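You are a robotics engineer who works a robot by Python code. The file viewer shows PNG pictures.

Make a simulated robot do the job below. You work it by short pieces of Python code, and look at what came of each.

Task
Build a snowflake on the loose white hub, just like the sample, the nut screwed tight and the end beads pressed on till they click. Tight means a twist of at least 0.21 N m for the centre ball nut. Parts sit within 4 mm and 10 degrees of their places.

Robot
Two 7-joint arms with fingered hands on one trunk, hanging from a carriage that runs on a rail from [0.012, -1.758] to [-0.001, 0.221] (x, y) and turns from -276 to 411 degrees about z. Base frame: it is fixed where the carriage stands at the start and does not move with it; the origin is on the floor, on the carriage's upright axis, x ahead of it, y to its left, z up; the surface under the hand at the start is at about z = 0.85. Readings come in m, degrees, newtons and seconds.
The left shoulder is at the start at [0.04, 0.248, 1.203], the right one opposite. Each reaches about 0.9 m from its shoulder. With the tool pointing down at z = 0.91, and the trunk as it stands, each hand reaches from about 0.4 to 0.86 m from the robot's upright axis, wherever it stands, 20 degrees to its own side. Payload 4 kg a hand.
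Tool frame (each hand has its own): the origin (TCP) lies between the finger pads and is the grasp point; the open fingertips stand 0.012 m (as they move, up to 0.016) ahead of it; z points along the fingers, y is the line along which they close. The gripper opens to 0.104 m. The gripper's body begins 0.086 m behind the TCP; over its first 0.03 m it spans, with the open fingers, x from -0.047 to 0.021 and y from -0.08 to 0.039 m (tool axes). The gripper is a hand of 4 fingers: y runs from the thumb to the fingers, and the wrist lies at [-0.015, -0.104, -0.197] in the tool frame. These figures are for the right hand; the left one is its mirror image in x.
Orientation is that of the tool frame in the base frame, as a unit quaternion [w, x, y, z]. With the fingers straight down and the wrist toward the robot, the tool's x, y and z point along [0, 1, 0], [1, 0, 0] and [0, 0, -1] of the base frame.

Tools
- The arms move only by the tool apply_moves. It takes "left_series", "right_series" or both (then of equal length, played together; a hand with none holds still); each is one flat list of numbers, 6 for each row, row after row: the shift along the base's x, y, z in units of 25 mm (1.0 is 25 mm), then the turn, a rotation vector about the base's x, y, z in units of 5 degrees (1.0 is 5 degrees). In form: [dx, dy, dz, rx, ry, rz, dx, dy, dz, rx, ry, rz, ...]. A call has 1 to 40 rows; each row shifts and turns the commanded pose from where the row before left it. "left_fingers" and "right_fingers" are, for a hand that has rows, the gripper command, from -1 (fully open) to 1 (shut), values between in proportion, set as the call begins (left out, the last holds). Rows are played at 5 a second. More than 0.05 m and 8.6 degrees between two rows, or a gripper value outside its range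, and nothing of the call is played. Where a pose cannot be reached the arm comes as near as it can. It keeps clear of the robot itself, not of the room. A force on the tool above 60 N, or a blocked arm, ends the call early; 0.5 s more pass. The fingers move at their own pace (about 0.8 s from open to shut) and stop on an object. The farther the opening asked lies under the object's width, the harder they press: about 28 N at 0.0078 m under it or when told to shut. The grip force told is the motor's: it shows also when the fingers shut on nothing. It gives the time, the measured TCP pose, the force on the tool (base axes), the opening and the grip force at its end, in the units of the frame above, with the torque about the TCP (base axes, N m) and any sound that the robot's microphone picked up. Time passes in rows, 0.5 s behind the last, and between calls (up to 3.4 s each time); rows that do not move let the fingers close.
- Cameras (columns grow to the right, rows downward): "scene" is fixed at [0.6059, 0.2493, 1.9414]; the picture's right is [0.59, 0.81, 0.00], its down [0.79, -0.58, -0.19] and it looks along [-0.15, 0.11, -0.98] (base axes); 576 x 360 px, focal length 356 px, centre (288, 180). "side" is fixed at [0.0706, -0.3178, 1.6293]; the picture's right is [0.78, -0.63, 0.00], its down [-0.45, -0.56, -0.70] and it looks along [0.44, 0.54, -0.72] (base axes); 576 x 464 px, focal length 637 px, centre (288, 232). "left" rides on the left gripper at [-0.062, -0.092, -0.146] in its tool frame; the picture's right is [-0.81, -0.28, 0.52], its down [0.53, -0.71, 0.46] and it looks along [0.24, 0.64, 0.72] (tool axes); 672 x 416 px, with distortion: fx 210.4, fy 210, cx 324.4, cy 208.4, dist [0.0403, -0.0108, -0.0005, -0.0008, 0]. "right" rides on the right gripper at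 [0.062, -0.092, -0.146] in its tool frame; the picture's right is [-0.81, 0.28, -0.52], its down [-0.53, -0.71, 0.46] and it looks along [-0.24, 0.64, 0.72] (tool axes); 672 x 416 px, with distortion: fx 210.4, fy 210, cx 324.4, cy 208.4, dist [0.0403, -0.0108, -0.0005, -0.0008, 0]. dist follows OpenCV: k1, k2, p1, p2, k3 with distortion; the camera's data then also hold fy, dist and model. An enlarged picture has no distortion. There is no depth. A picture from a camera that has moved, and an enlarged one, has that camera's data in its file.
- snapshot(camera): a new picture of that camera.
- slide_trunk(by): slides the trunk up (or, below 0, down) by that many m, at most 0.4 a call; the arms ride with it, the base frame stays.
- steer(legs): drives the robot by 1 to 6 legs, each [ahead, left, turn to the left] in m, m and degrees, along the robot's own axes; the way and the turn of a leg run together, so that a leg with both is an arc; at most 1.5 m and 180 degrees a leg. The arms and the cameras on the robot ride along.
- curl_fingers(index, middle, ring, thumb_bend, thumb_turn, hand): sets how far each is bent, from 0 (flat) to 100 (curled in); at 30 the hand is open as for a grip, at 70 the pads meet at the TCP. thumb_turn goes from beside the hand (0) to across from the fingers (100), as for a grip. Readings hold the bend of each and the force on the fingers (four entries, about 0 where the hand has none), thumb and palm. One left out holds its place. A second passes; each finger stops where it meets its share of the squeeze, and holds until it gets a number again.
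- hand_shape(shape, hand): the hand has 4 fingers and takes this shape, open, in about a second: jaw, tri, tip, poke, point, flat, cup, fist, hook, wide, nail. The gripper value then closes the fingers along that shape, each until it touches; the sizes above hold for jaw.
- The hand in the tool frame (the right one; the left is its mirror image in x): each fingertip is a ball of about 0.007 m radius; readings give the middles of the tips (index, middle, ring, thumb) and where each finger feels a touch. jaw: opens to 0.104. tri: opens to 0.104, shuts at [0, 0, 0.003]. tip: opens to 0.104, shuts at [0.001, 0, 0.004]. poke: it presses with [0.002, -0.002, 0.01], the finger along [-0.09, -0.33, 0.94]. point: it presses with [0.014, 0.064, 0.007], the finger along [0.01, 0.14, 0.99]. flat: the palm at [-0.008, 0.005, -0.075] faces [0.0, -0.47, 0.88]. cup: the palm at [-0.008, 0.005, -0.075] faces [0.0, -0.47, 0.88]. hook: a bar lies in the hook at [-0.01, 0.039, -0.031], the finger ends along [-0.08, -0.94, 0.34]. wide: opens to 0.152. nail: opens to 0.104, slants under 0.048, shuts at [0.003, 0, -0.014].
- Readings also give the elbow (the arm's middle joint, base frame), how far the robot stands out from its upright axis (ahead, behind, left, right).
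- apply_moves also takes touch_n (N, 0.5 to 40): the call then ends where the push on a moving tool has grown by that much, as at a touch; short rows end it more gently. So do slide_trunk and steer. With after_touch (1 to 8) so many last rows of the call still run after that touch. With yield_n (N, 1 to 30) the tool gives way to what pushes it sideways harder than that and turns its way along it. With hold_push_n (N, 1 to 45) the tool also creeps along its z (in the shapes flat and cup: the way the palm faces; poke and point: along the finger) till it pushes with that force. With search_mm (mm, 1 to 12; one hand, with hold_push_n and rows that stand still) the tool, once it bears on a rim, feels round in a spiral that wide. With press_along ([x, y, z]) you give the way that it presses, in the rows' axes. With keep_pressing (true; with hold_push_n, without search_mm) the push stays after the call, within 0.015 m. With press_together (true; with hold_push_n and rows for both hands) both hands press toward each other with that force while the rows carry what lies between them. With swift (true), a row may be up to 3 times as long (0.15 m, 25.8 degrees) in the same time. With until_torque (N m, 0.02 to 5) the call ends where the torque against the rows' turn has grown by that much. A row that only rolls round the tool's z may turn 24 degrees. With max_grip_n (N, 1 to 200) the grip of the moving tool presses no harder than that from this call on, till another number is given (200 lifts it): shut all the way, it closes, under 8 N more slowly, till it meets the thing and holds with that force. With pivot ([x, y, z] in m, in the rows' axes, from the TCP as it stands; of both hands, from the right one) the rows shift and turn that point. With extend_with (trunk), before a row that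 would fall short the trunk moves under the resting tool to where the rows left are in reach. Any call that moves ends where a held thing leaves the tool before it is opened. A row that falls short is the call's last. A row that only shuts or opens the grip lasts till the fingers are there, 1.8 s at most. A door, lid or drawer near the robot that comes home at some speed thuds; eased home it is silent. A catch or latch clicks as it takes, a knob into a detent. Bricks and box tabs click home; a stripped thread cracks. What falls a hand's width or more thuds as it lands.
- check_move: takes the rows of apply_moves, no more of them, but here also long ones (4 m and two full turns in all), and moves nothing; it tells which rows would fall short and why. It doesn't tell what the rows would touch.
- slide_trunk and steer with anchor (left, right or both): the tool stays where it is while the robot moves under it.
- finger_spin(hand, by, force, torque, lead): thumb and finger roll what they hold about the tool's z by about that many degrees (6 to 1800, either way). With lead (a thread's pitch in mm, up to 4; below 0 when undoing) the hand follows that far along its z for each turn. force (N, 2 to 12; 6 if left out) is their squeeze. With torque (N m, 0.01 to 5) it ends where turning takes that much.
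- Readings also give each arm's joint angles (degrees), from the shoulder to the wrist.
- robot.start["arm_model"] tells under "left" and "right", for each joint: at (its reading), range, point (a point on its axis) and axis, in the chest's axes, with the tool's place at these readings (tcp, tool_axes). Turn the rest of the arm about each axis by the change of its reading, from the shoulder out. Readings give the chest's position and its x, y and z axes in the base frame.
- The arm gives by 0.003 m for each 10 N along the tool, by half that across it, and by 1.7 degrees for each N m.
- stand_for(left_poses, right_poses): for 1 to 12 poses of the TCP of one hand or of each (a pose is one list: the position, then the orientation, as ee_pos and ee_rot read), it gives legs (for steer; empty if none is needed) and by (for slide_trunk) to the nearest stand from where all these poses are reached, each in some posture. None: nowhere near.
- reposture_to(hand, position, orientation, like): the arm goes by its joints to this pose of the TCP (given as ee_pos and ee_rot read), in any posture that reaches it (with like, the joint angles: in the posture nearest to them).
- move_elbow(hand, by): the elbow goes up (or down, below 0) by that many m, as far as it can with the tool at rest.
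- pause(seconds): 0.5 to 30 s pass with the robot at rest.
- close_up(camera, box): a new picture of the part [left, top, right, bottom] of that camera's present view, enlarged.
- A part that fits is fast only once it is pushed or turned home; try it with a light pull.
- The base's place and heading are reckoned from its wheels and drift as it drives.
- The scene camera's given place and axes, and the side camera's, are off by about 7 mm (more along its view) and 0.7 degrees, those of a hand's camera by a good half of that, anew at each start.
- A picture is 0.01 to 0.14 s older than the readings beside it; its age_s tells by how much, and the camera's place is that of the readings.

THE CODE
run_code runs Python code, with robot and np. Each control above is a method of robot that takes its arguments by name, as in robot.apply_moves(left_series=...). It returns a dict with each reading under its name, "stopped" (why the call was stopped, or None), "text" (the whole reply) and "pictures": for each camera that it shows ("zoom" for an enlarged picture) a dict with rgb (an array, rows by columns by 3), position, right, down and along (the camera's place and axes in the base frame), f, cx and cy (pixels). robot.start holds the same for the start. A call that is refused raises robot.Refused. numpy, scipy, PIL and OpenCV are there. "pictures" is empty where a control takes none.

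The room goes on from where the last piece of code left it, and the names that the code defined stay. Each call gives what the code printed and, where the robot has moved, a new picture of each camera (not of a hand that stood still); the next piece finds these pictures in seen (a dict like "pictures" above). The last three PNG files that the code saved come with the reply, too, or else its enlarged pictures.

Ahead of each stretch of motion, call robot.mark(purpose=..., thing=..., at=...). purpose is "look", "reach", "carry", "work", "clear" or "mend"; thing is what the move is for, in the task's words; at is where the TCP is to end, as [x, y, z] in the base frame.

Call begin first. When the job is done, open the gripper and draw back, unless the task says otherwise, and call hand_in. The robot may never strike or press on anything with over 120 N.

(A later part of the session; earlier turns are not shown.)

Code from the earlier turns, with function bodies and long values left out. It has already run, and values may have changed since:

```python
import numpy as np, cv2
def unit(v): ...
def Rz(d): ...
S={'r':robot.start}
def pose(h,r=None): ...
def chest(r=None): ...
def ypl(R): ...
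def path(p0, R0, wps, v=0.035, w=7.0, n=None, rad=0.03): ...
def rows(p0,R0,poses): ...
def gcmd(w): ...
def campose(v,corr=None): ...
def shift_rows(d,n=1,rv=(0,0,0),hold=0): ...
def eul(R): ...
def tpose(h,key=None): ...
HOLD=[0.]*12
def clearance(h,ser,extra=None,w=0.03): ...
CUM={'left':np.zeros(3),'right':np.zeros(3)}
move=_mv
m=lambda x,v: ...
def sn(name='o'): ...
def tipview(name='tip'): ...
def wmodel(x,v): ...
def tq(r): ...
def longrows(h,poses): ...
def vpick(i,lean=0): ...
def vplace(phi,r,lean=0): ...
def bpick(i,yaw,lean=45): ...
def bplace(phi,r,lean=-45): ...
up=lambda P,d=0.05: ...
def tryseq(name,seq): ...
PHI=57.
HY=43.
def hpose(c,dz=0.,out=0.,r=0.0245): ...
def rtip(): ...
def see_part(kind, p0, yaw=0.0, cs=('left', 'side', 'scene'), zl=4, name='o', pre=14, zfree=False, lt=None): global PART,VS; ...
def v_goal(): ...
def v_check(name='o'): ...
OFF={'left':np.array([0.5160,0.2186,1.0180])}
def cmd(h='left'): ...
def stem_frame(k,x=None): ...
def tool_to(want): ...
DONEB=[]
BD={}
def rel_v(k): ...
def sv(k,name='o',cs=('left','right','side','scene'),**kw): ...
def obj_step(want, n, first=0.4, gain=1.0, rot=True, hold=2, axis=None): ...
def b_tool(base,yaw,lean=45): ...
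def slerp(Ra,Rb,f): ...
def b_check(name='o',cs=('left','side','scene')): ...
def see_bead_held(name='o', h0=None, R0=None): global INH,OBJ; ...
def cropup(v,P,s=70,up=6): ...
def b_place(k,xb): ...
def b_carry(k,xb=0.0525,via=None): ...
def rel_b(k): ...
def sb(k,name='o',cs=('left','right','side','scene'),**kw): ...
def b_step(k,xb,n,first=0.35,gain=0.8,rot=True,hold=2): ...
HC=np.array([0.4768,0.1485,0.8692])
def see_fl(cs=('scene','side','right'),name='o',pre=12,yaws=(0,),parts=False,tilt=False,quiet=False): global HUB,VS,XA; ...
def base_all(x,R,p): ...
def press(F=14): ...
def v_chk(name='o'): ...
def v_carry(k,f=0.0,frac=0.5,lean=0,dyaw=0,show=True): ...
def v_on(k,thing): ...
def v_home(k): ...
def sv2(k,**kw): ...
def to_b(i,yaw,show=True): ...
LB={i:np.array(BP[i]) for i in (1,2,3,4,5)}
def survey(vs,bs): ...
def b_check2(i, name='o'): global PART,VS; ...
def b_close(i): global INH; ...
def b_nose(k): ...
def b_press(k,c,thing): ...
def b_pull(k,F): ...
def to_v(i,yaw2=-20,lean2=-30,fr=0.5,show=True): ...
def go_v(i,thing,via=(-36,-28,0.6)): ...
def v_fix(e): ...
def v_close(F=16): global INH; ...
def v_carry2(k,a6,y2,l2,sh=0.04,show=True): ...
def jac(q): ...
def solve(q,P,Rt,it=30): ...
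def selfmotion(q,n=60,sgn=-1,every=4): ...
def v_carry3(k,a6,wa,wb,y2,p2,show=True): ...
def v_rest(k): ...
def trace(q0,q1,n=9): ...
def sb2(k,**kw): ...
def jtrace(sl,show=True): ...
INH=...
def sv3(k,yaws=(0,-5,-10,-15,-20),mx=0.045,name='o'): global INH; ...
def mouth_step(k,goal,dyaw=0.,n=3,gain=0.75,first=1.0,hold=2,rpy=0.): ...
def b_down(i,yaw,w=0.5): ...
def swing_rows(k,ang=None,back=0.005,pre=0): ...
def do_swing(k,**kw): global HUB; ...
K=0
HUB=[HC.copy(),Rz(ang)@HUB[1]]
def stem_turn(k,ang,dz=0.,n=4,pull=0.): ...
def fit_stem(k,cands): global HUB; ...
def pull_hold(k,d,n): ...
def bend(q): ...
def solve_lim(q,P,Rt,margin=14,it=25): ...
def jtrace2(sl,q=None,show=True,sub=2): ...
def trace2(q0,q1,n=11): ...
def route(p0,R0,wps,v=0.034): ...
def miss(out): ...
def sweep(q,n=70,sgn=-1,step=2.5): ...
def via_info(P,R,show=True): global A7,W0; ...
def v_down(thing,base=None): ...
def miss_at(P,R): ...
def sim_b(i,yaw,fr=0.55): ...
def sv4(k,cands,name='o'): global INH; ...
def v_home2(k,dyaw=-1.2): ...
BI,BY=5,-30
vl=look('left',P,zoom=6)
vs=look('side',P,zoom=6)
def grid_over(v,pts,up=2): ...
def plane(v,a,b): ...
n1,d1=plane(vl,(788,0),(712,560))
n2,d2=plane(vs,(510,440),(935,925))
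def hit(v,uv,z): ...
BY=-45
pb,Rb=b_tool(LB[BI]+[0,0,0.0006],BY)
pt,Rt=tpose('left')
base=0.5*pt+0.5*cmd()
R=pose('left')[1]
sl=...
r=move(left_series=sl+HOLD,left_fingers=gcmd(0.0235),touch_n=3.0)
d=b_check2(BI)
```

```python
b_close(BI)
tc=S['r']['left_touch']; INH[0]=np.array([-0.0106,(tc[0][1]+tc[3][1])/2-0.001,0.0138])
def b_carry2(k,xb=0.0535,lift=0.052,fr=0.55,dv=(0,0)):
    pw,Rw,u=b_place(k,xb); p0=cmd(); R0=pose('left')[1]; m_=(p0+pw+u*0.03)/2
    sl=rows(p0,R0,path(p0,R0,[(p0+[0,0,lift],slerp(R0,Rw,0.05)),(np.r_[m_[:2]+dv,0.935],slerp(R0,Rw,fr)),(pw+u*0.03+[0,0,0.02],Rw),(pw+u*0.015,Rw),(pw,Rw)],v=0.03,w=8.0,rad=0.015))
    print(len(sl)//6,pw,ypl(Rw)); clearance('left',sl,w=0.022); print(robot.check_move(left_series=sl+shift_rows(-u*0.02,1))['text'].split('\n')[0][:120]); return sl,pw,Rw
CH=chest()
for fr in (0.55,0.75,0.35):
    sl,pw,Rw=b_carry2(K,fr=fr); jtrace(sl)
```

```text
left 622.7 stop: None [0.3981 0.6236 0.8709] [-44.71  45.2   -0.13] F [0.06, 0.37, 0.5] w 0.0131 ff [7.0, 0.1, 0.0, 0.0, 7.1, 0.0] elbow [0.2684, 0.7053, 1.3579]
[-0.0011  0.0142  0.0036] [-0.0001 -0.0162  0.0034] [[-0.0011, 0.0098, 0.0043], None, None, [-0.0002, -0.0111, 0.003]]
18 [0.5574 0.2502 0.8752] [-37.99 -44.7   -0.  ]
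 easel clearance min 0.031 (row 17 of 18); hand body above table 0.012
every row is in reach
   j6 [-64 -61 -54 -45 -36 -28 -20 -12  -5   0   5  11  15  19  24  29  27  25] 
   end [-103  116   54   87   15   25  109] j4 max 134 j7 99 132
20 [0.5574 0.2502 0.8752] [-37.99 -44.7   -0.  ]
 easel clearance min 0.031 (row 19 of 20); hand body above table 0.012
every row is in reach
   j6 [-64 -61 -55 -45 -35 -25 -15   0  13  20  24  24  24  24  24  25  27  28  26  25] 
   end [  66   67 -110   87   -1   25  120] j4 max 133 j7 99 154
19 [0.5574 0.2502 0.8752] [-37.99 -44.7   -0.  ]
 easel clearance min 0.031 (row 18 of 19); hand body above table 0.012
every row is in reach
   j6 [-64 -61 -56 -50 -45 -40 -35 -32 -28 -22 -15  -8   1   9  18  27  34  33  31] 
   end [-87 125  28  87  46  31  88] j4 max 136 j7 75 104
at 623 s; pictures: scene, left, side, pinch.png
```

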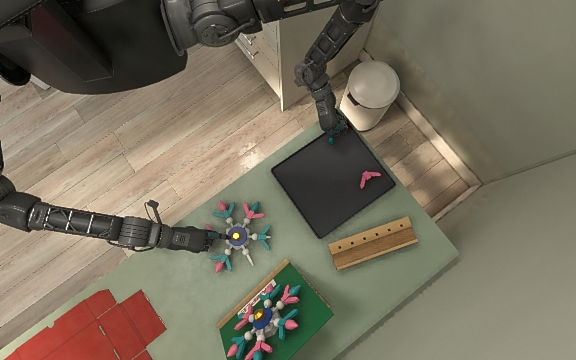

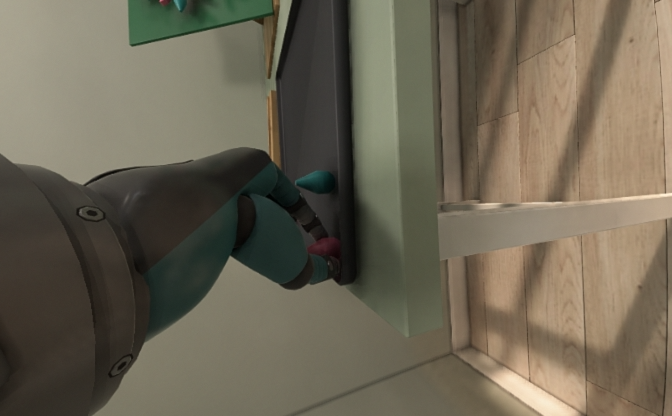

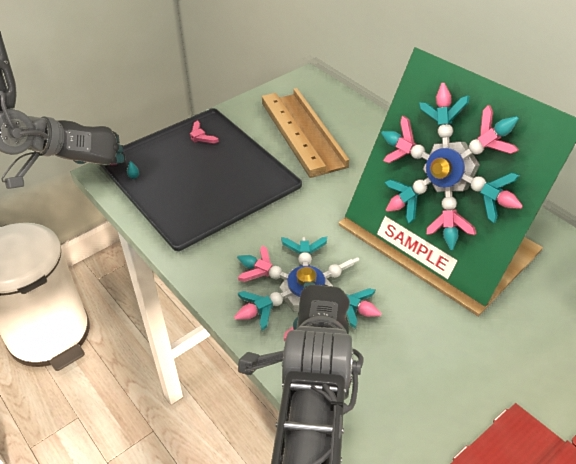

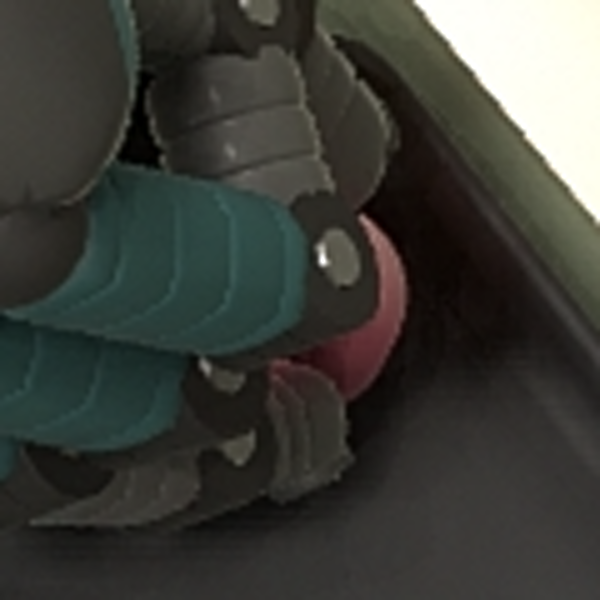

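```python
sl,pw,Rw=b_carry2(K,fr=0.75)
robot.mark(purpose='carry',thing='pink end bead',at=list(pw))
r=move(left_series=sl+HOLD); print(r['left_joint angles'])
del LB[BI]
c,a=sb2(K)
```

```text
20 [0.5574 0.2502 0.8752] [-37.99 -44.7   -0.  ]
 easel clearance min 0.031 (row 19 of 20); hand body above table 0.012
every row is in reach
left 628.2 stop: None [0.5568 0.2507 0.8762] [-37.92 -44.74   0.01] F [0.04, 0.16, 0.15] w 0.0134 ff [6.9, 0.1, 0.0, 0.1, 6.8, 0.0] elbow [0.3818, 0.6131, 1.245]
[64.5, 66.8, -108.9, 87.0, -2.1, 24.9, 121.2]
  coarse [2.81 2.81 2.81] [-0.0124  0.0003  0.0126] [-39.45  40.79 -91.68]
 views: le:714/0.41 ri:407/0.39 si:531/0.41 sc:1046/0.36
  ox=546.12(0.15), oy=235.77(0.15), oz=874.63(0.10), ao1=0.85(1.57), ao2=-0.68(1.97), ao3=-0.02(0.24), odep=-0.10(1.08), hx=479.34(0.13), hy=153.00(0.14), ah3=-0.23(0.02)
  search 0.6 mm 0.0 deg (score 4.62 vs mean 3.17); hub [0.4793 0.153  0.8692] [52.07  0.    0.  ] in tool [-0.012   0.0006  0.0133]
  bead base [53.  -1.2  1.7] axis yaw -0.1 up -0.4 | tpose-cmd [-0.7  0.1  0.3]
at 628 s; pictures: scene, left, side, o.png
```

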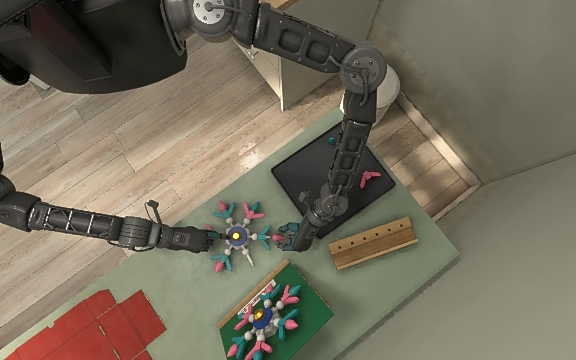

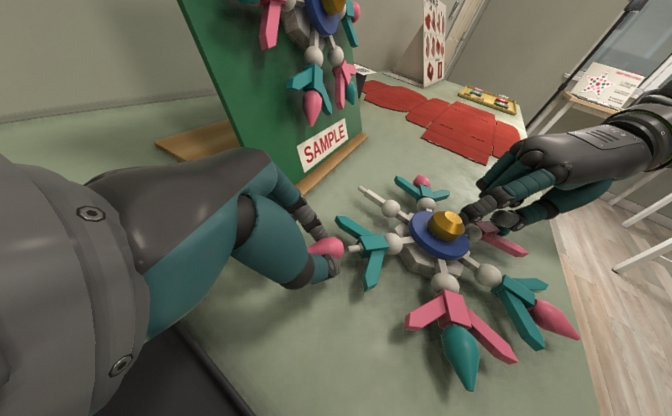

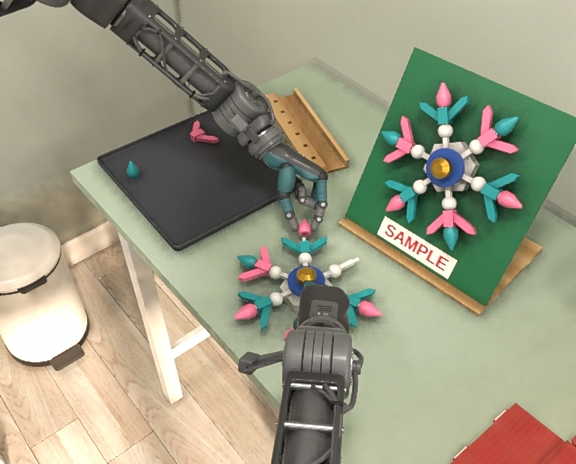

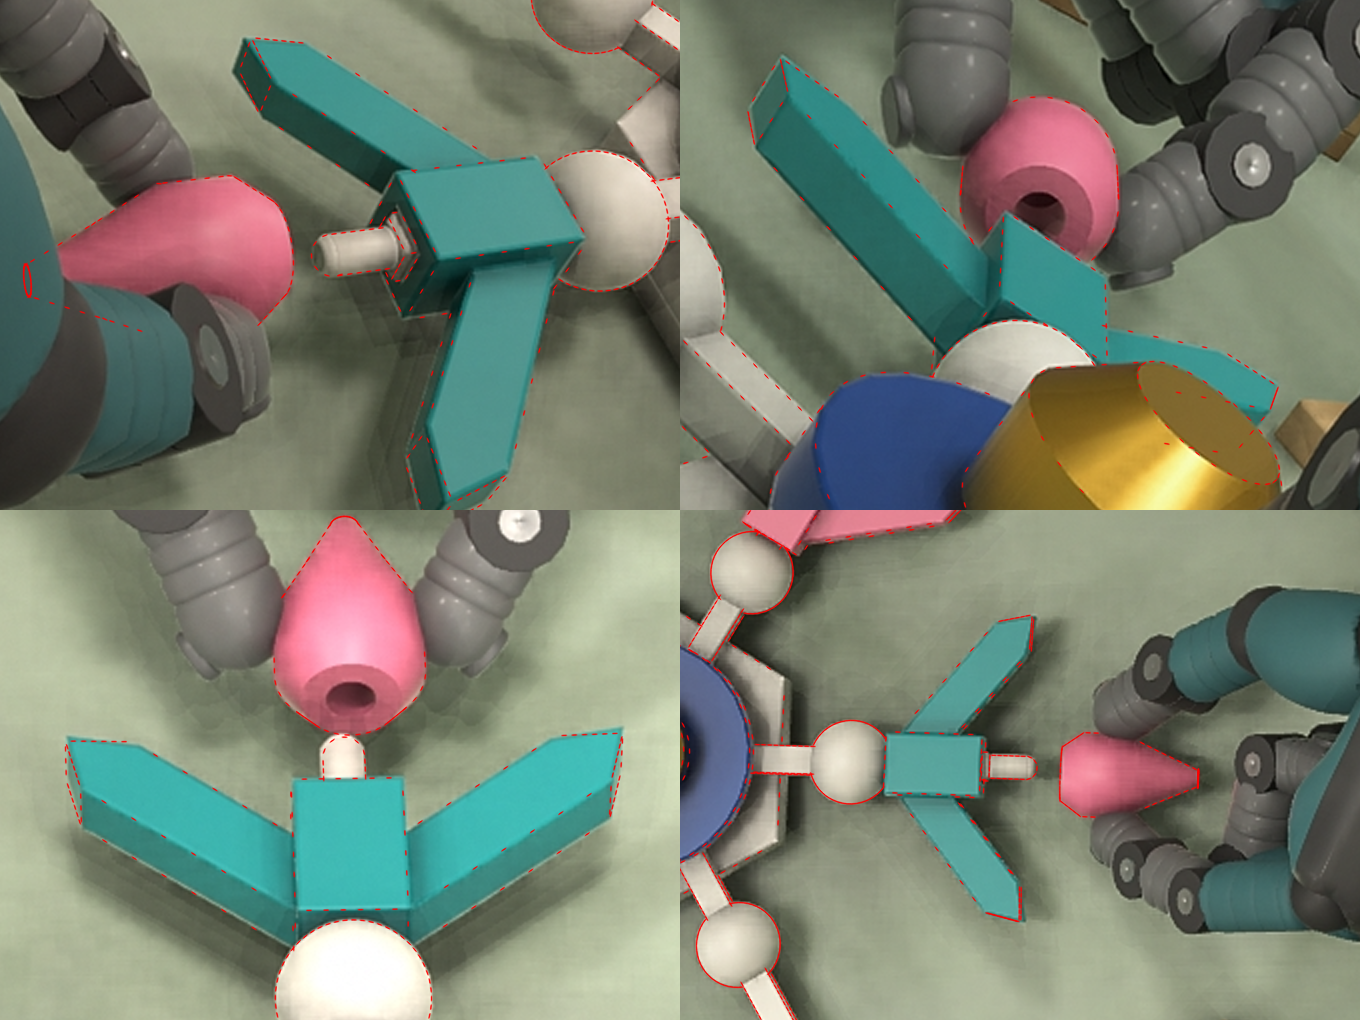

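```python
r=move(left_series=b_step(K,0.0487,3,first=0.9,gain=0.65,rot=False),touch_n=3.0)
c,a=sb(K,verbose=0); snapd=None
if not r['stopped'] and np.hypot(c[1],c[2])<0.0015:
    ok,c=b_nose(K); print(ok)
    if ok: snapd,c,F=b_press(K,c,'pink end bead')
```

```text
left 629.5 stop: None [0.555  0.2479 0.876 ] [-38.12 -44.72  -0.07] F [0.03, -0.16, -0.46] w 0.0134 ff [6.9, 0.0, 0.0, 0.1, 6.9, 0.1] elbow [0.384, 0.612, 1.2448]
  search 0.4 mm 0.0 deg (score 4.76 vs mean 3.27); hub [0.4792 0.1531 0.8692] [52.12  0.    0.  ] in tool [-0.0119  0.0002  0.0146]
  bead base [49.5 -1.   0.3] axis yaw -0.1 up -0.4 | tpose-cmd [0.8 0.9 1.1]
left 631.9 stop: None [0.5503 0.2442 0.8742] [-37.89 -44.83   0.08] F [-0.02, 0.11, -0.06] w 0.0134 ff [6.9, 0.1, 0.1, 0.0, 6.8, 0.0] elbow [0.3798, 0.6124, 1.2459]
  search -1.0 mm 0.8 deg (score 4.79 vs mean 3.36); hub [0.4792 0.1532 0.8692] [52.21  0.    0.  ] in tool [-0.0119 -0.0006  0.0134]
  bead base [43.7  0.5 -0.1] axis yaw -0.2 up -1.0 | tpose-cmd [-0.1 -0.2 -0. ]
True
left 634.6 stop: None [0.5455 0.2364 0.8753] [-37.89 -44.83   0.08] F [1.69, 0.98, 0.59] w 0.0126 ff [13.5, 0.0, 0.0, 0.0, 13.0, 0.0] elbow [0.3827, 0.6124, 1.2433]
   | heard: snap
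  axial force 1.8 snap True
  search 1.0 mm 0.8 deg (score 4.44 vs mean 3.30); hub [0.4789 0.152  0.8692] [51.46  0.    0.  ] in tool [-0.0107 -0.0002  0.0144]
  bead base [35.1  0.   0.2] axis yaw -0.2 up 0.0 | tpose-cmd [ 1.8 -0.   1.8]
at 635 s; pictures: scene, left, side, o.png
```

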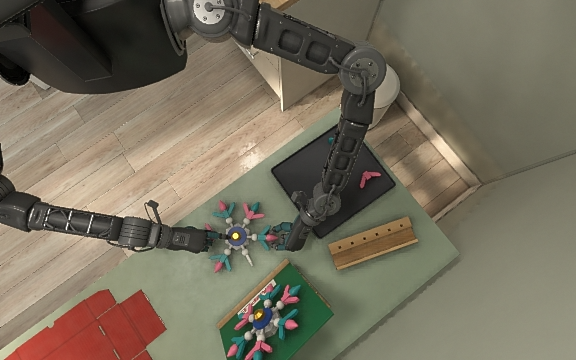

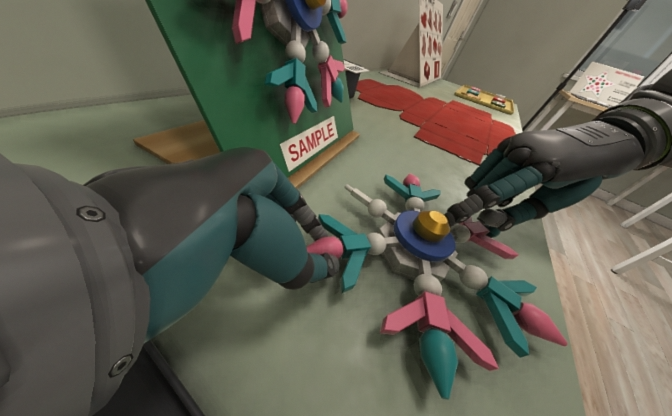

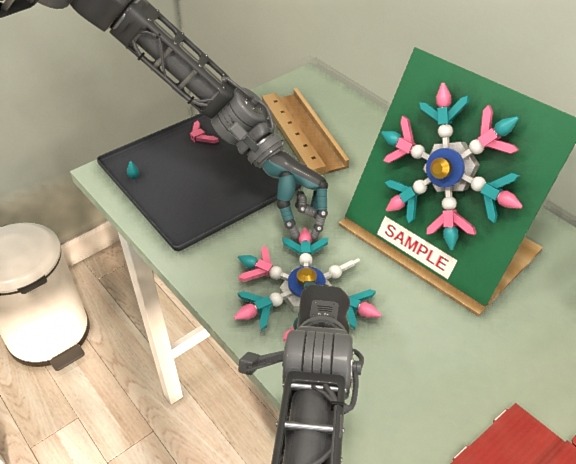

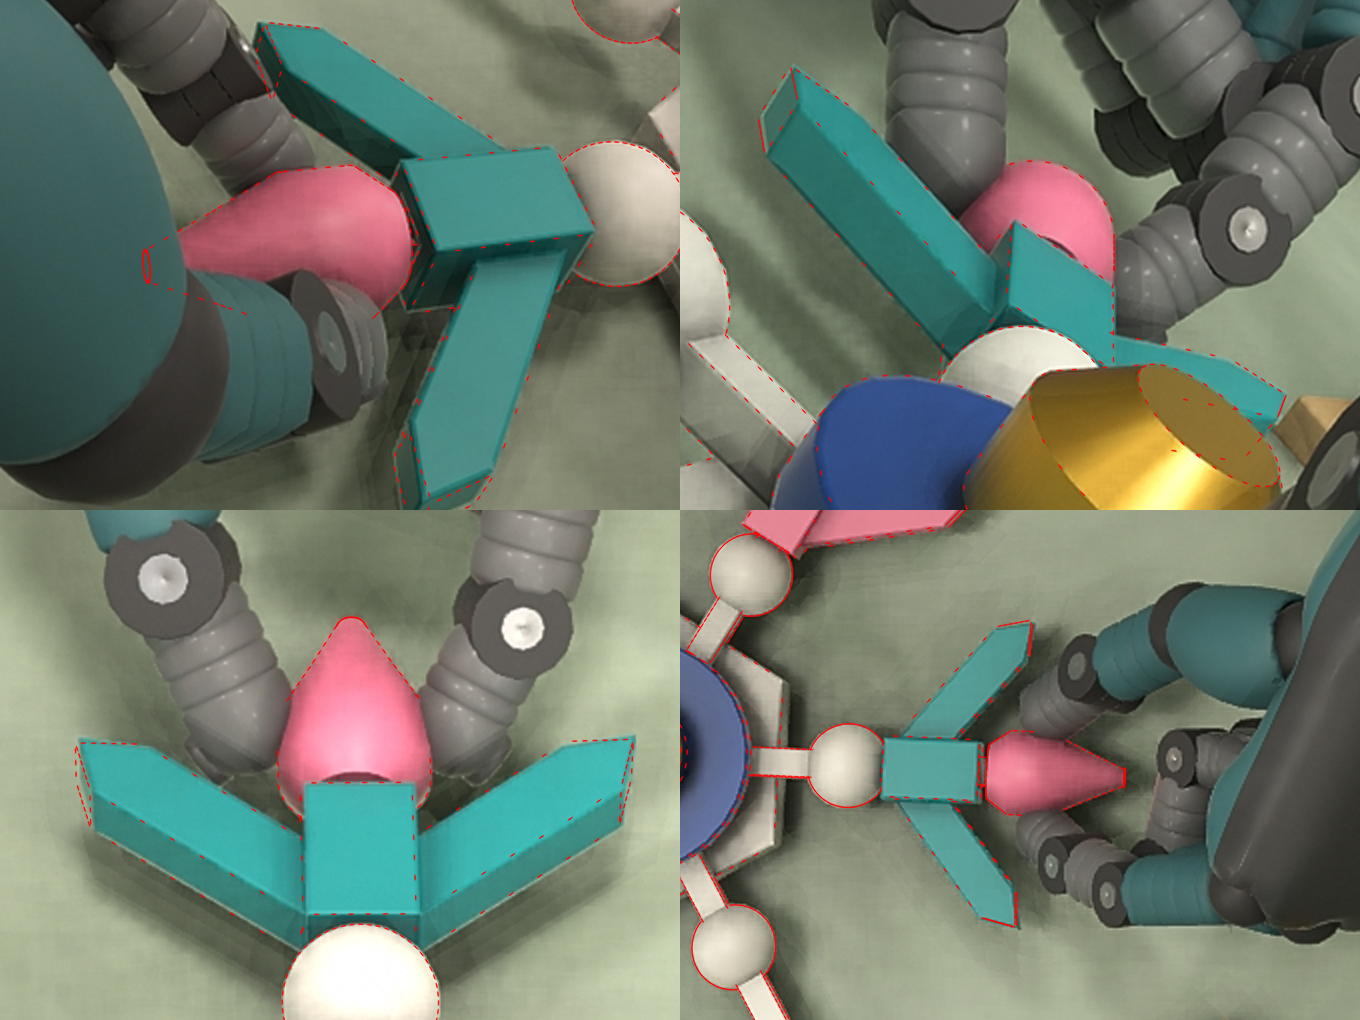

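```python
c=b_pull(K,F+1.8); print(S['r'].get('left_touch'),S['r']['left_fingertips'][0],S['r']['left_fingertips'][3])
print(rtip(), pose('right')[0])
```

```text
left 636.2 stop: None [0.5465 0.2378 0.875 ] [-38.41 -44.98  -0.36] F [-2.01, -2.28, 1.31] w 0.0124 ff [12.9, 0.1, 0.1, 0.0, 12.7, 0.0] elbow [0.3827, 0.6124, 1.2433]
  pull force -3.0
  search -0.6 mm 0.8 deg (score 4.77 vs mean 3.48); hub [0.4805 0.1544 0.8692] [51.51  0.    0.  ] in tool [-0.0102  0.0003  0.0127]
  bead base [35.2  0.1  0.2] axis yaw 0.0 up -0.2 | tpose-cmd [-1.4 -2.6  0.9]
[[-0.0004, 0.0103, 0.0057], None, None, [-0.0008, -0.0093, 0.0029]] [0.0003, 0.0139, 0.0051] [-0.0006, -0.0152, 0.0029]
  holder tip r 0.0249 az -117.7 h 0.0201
[0.4689 0.1324 0.8893] [0.4333 0.0794 0.8686]
at 636 s; pictures: scene, right, left, side, pull.png
```

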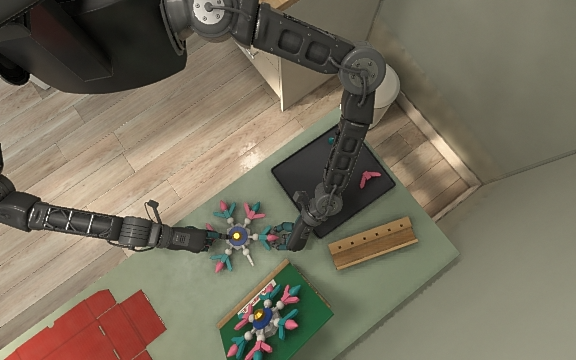

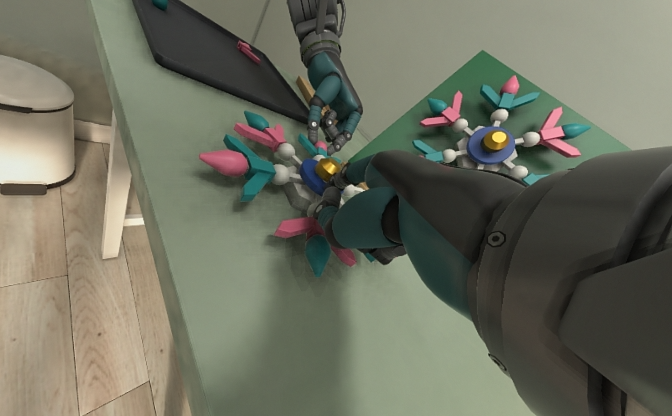

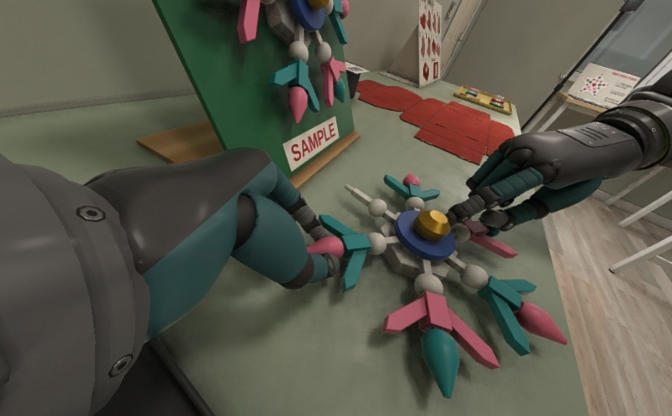

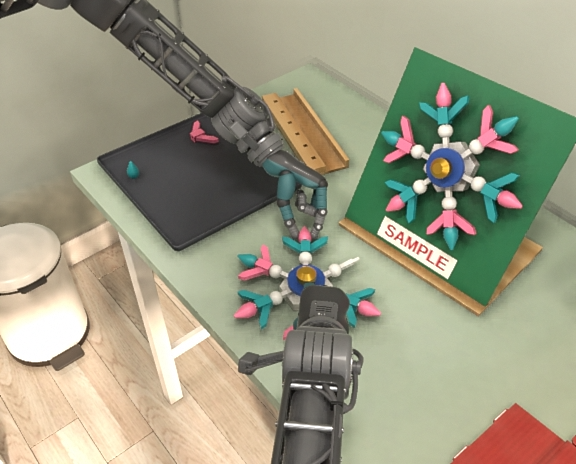

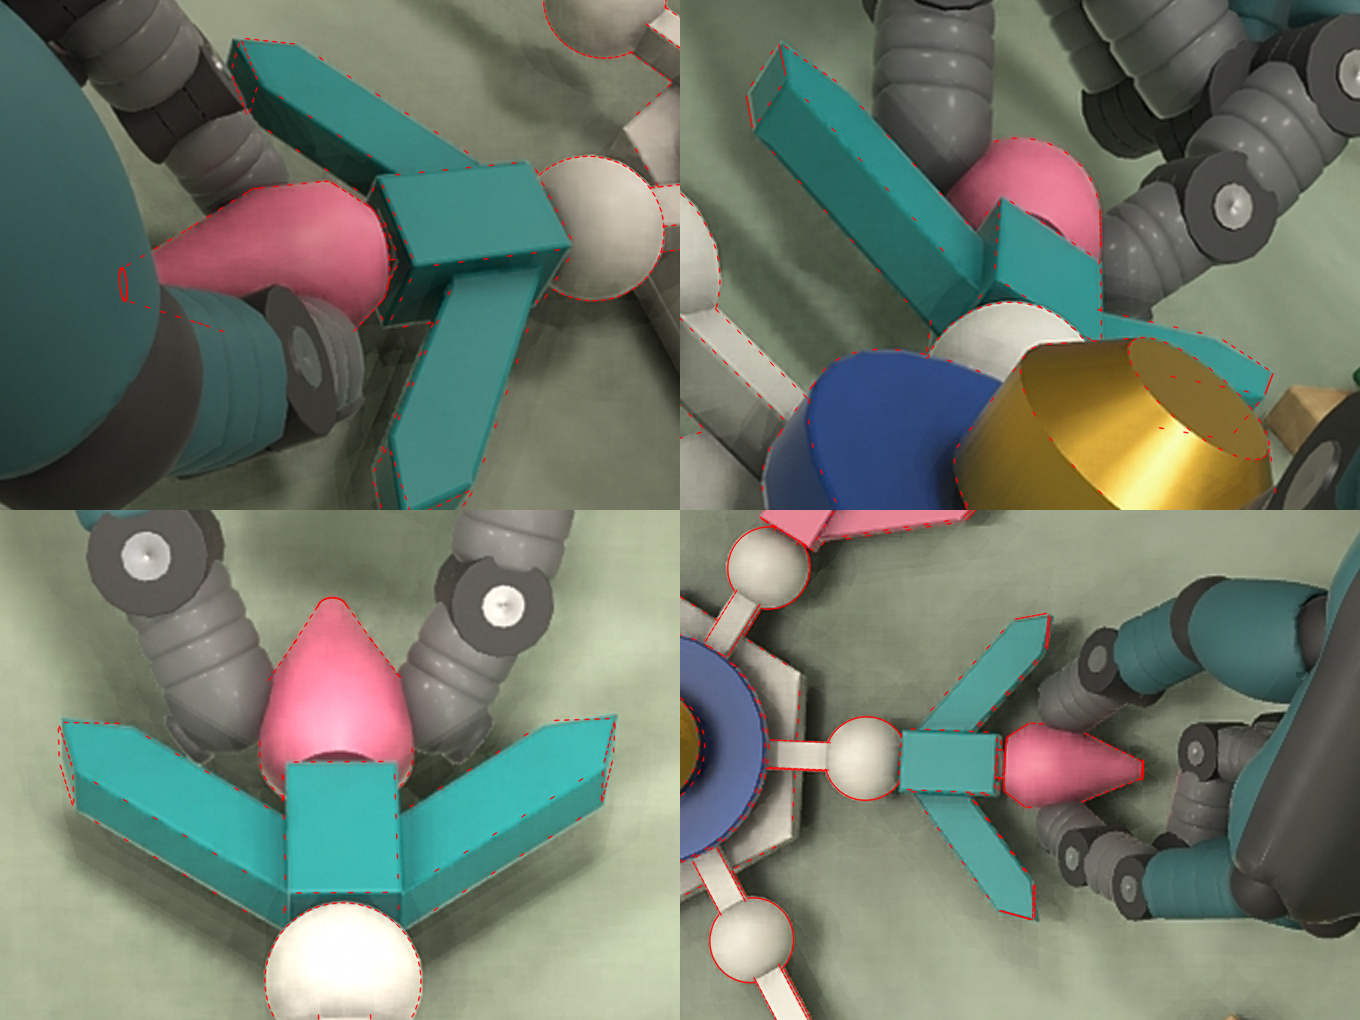

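```python
DONEB.append(K); BD[K]=0.0352
b,Rs_=stem_frame(K); u=Rs_[:,0]
robot.mark(purpose='work',thing='hub',at=list(HC+Rz(63)@(pose('left')[0]-HUB[0])))
r=move(left_series=shift_rows(-u*0.0036+[0,0,0.0008],2,hold=3),right_series=shift_rows([0,0,0.021],3)+shift_rows(Rz(HY+180)@[0.004,0,0]+[0,0,0.008],1,hold=1),left_fingers=1,max_grip_n=10)
HUB[0]=HUB[0]-u*0.002
see_fl(name=None,cs=('scene','side','right','left')); t=rtip(); print(r['right_finger forces'],r['left_force'])
def swing2(k,ang,dz=0.001):
    p,R=tpose('left'); d=HC-HUB[0]; d[2]=dz
    n=int(np.ceil(abs(ang)/7.0+2)); sp=np.minimum(np.minimum((np.arange(n)+1)/3,(n-np.arange(n))/3),1); s=np.cumsum(sp)/sp.sum()
    ps=[(HUB[0]+Rz(ang*t)@(p-HUB[0])+d*t,Rz(ang*t)@R) for t in s]; return rows(p,R,ps),ps[-1][0]
ang=(PHI-2-(eul(HUB[1])[0]+60*(K-1))+180)%360-180; sl,end=swing2(K,ang); print(ang,robot.check_move(left_series=sl)['text'].split('\n')[0][:200])
CH=chest(); o=jtrace(sl); print(np.round(o).astype(int))
for t_ in (HC,): print('tip to nut axis after the shift',np.linalg.norm((t-t_)[:2]))
```

```text
left 638.3 stop: None [0.5463 0.237  0.876 ] [-38.1  -45.06   0.1 ] F [0.1, -0.2, -0.4] w 0.0125 ff [10.7, 0.0, 0.1, 0.1, 10.5, 0.1] elbow [0.3815, 0.6078, 1.2455]
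right 638.3 stop: None [0.4245 0.0728 0.8813] [ 43.26  -0.1  -12.81] F [0.0, 0.5, 0.3] w 0.0 ff [0.0, 0.1, 0.0, 0.1, 0.1, 0.0] elbow [0.0696, -0.2649, 1.1313]
  hub [0.4778 0.1549 0.8692] [51.1  0.   0. ] 
  yaw [-1.2  0.8 -1.   1.3  1.5  1.2] droop [ 0.  -0.4 -0.5  0.  -0.3 -0.4] lift [ 0.  -0.2 -0.1 -0.  -0.5 -0.3]
  holder tip r 0.0349 az -120.9 h 0.0272
[0.0, 0.1, 0.0, 0.1, 0.1, 0.0] [0.1, -0.2, -0.4]
63.900000000000006 every row is in reach
   j6 [ 20  15   8   0  -7 -14 -21 -26 -31 -35 -37 -38] 
   end [-40  20 -10 128 -29 -38 106] j4 max 128 j7 97 120
[[  63   68 -107   91    0   20  120]
 [  58   70 -104   95    4   15  116]
 [  46   74  -91  101   12    8  107]
 [  18   74  -62  106   20    0   97]
 [  -8   69  -34  111   15   -7   98]
 [ -22   63  -21  115    7  -14  101]
 [ -29   55  -14  119    1  -21  102]
 [ -34   46  -10  122   -5  -26  103]
 [ -37   37   -9  125  -12  -31  103]
 [ -39   29   -9  127  -20  -35  104]
 [ -40   23   -9  128  -26  -37  105]
 [ -40   20  -10  128  -29  -38  106]]
tip to nut axis after the shift 0.02895276151714285
at 638 s; pictures: scene, right, side, 2245_zoom.png, 2246_zoom.png, 2247_zoom.png
```

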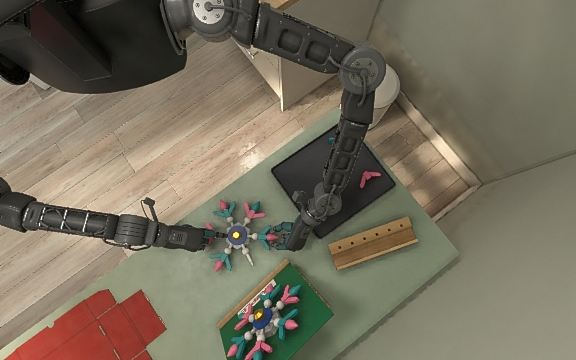

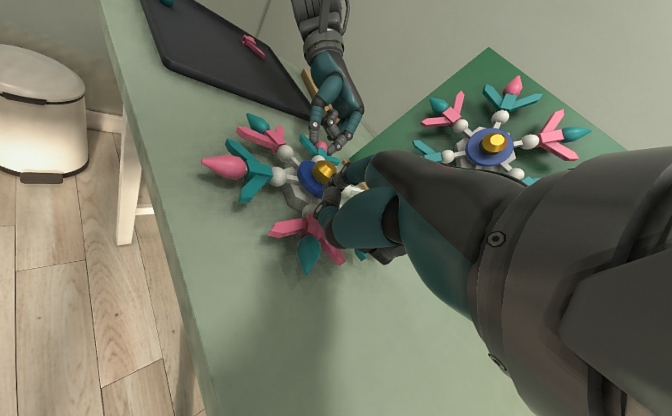

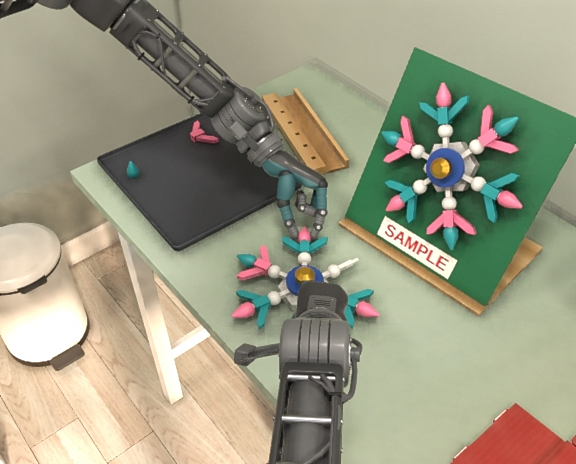

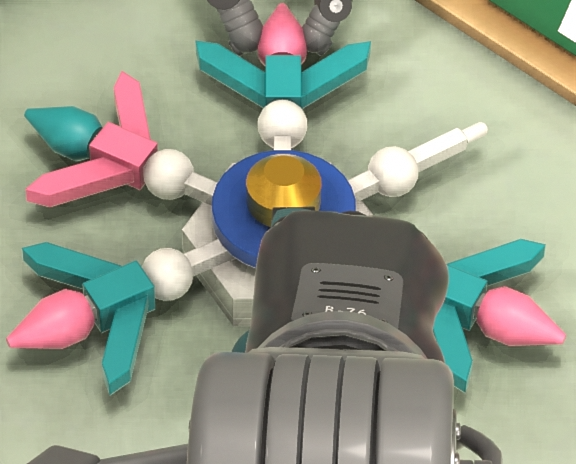

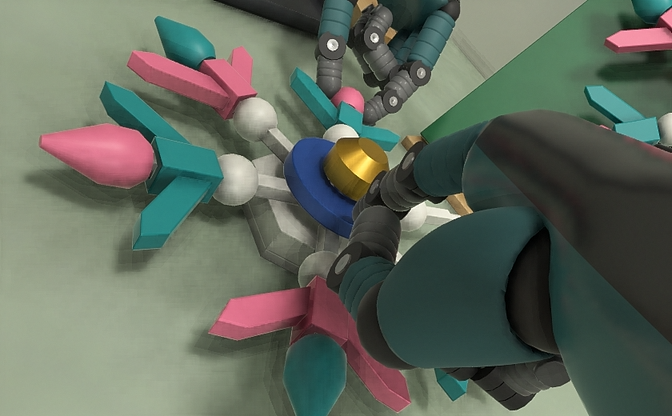

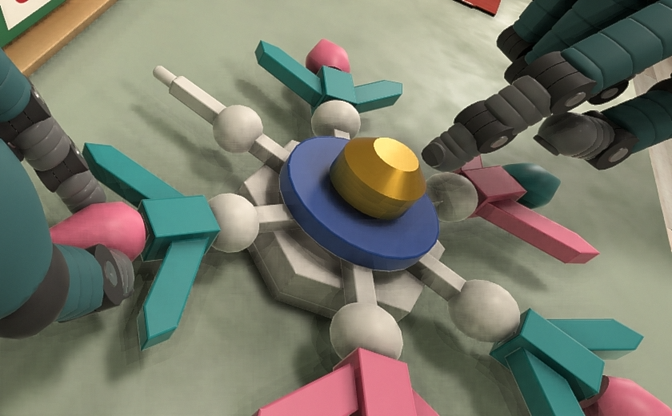

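```python
p,R=tpose('left'); d=HC+[0.001,0.002,0]-HUB[0]; d[2]=0.0005
sp=np.array([1.5,3,3.2,3,3,3,3.3,4,5,6,6.5,6.5,6,4.5,3,1.5]); s=np.cumsum(sp)/sp.sum()
ps=[(HUB[0]+Rz(ang*t)@(p-HUB[0])+d*t,Rz(ang*t)@R) for t in s]; sl=rows(p,R,ps)
t=robot.check_move(left_series=sl)['text'].split('\n')[0]; print(t[:150])
if t.startswith('every row'):
    robot.mark(purpose='work',thing='hub',at=list(ps[-1][0]))
    r=move(left_series=sl+HOLD); print(r['left_joint angles'],r.get('left_touch'))
    HUB=[HUB[0]+d*[1,1,0],Rz(ang)@HUB[1]]; K=5
    see_fl(parts=True,yaws=(0,-3),name='fl',pre=16,cs=('scene','side','right','left')); print(rtip())
```

```text
every row is in reach
left 642.1 stop: None [0.4335 0.2482 0.8754] [ 25.89 -44.92   0.18] F [0.24, -0.08, 0.52] w 0.0119 ff [4.6, 0.1, 0.0, 0.1, 4.7, 0.0] elbow [0.0134, 0.5672, 1.0677]
[-40.9, 17.2, -8.5, 128.2, -27.3, -37.3, 102.2] [[-0.0013, 0.0106, 0.0049], None, None, [-0.0014, -0.0103, 0.003]]
  hub [0.476  0.148  0.8692] [113.06   0.     0.  ] 
  yaw [ 0.1 -0.2 -1.6  0.6  0.9  0.7] droop [ 0.3 -0.1 -0.4  0.1 -0.4 -0.4] lift [ 0.3 -0.1 -0.3  0.  -0.2 -0.1]
  V {4: np.float64(21.1), 3: np.float64(21.5), 2: np.float64(21.4), 1: np.float64(21.6), 0: np.float64(21.6)} bead {4: np.float64(35.1), 3: np.float64(35.2), 2: np.float64(34.7), 1: np.float64(35.1), 0: np.float64(35.2)}
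  holder tip r 0.0277 az -125.0 h 0.0270
[0.4601 0.1253 0.8962]
at 642 s; pictures: scene, left, side, fl.png
```

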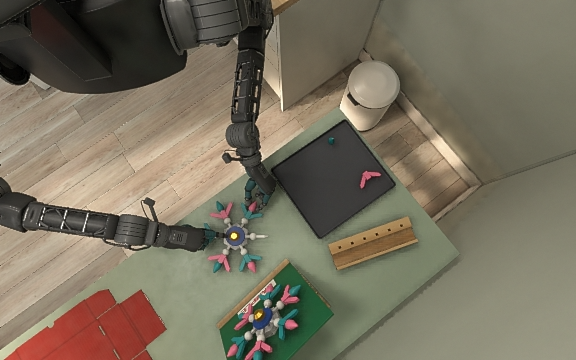

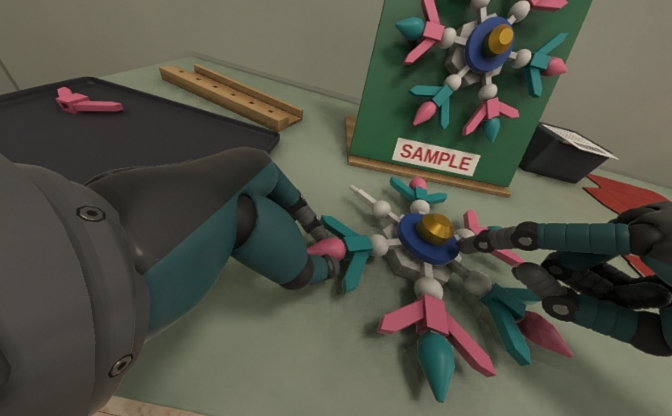

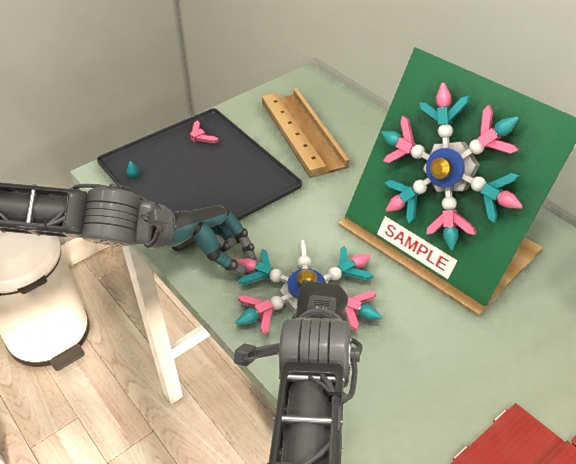

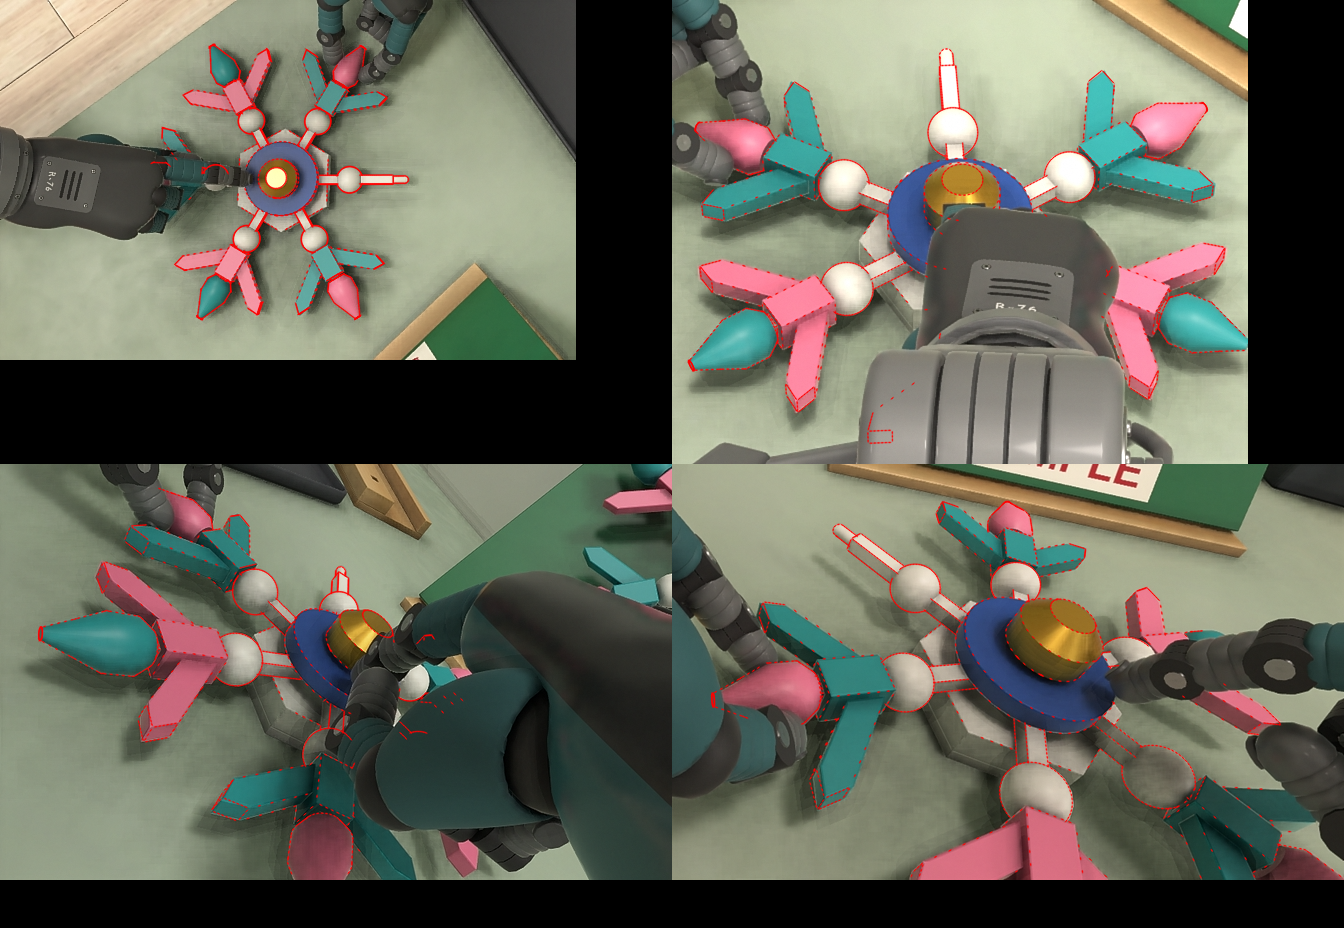

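```python
VI=4; CH=chest()
sl,pv,ok=to_v(VI,0,-15,0.5); o=jtrace2(sl)
if ok and o[:,5].max()<-12:
    print(go_v(VI,'pink V',via=(0,-15,0.5)))
```

```text
V 4 0 -15 0.5 15 every row is in reach
   j5 [-27 -26 -23 -13  -4   5  15  28  39  51  63  75  85  91  94] 
   j6 [-37 -38 -39 -42 -43 -42 -41 -42 -43 -40 -40 -41 -42 -45 -47] 
   end [-47  58  36  92  94 -47 -46] [0.17 0.71 1.19]
V 4 0 -15 0.5 15 every row is in reach
left 646.3 stop: None [0.576  0.6092 0.9028] [-41.07   0.11  -0.3 ] F [0.12, 0.26, -0.25] w 0.0237 ff [0.1, 0.1, 0.0, 0.0, 0.0, 0.0] elbow [0.1699, 0.7043, 1.197]
[-47.1, 57.6, 36.1, 92.0, 94.4, -47.1, -47.0]
  hub [0.476  0.1481 0.8692] [112.89   0.     0.  ] 
  yaw [ 0.6  0.1 -1.4  0.8  1.   0.9] droop [ 0.  -0.3 -0.4  0.1 -0.3 -0.5] lift [ 0.1 -0.3 -0.3  0.1 -0.2 -0.3]
  V {4: np.float64(21.2), 3: np.float64(21.6), 2: np.float64(21.7), 1: np.float64(21.7), 0: np.float64(21.3)} bead {4: np.float64(35.0), 3: np.float64(35.3), 2: np.float64(34.9), 1: np.float64(35.2), 0: np.float64(35.2)}
  holder tip r 0.0278 az -125.1 h 0.0270
right 648.2 stop: None [0.4308 0.0773 0.8668] [ 43.35   0.15 -14.57] F [-0.91, -1.17, 8.04] w 0.0 ff [10.7, 0.0, 0.0, 0.0, 0.0, 0.0] elbow [0.0688, -0.2536, 1.1203]
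[[0.0144, 0.0682, 0.0009], None, None, None]
 views: le:99/0.26 si:115/0.38 sc:116/0.23
  ox=564.57(0.15), oy=585.74(0.18), ao3=0.02(0.12)
  part [0.5646 0.5857 0.8631] -1.34 tool err [-0.0005 -0.0007  0.0003]
tpose-cmd [ 0.0005 -0.0005  0.0005]
True
at 649 s; pictures: scene, right, left, side, fl.png
```

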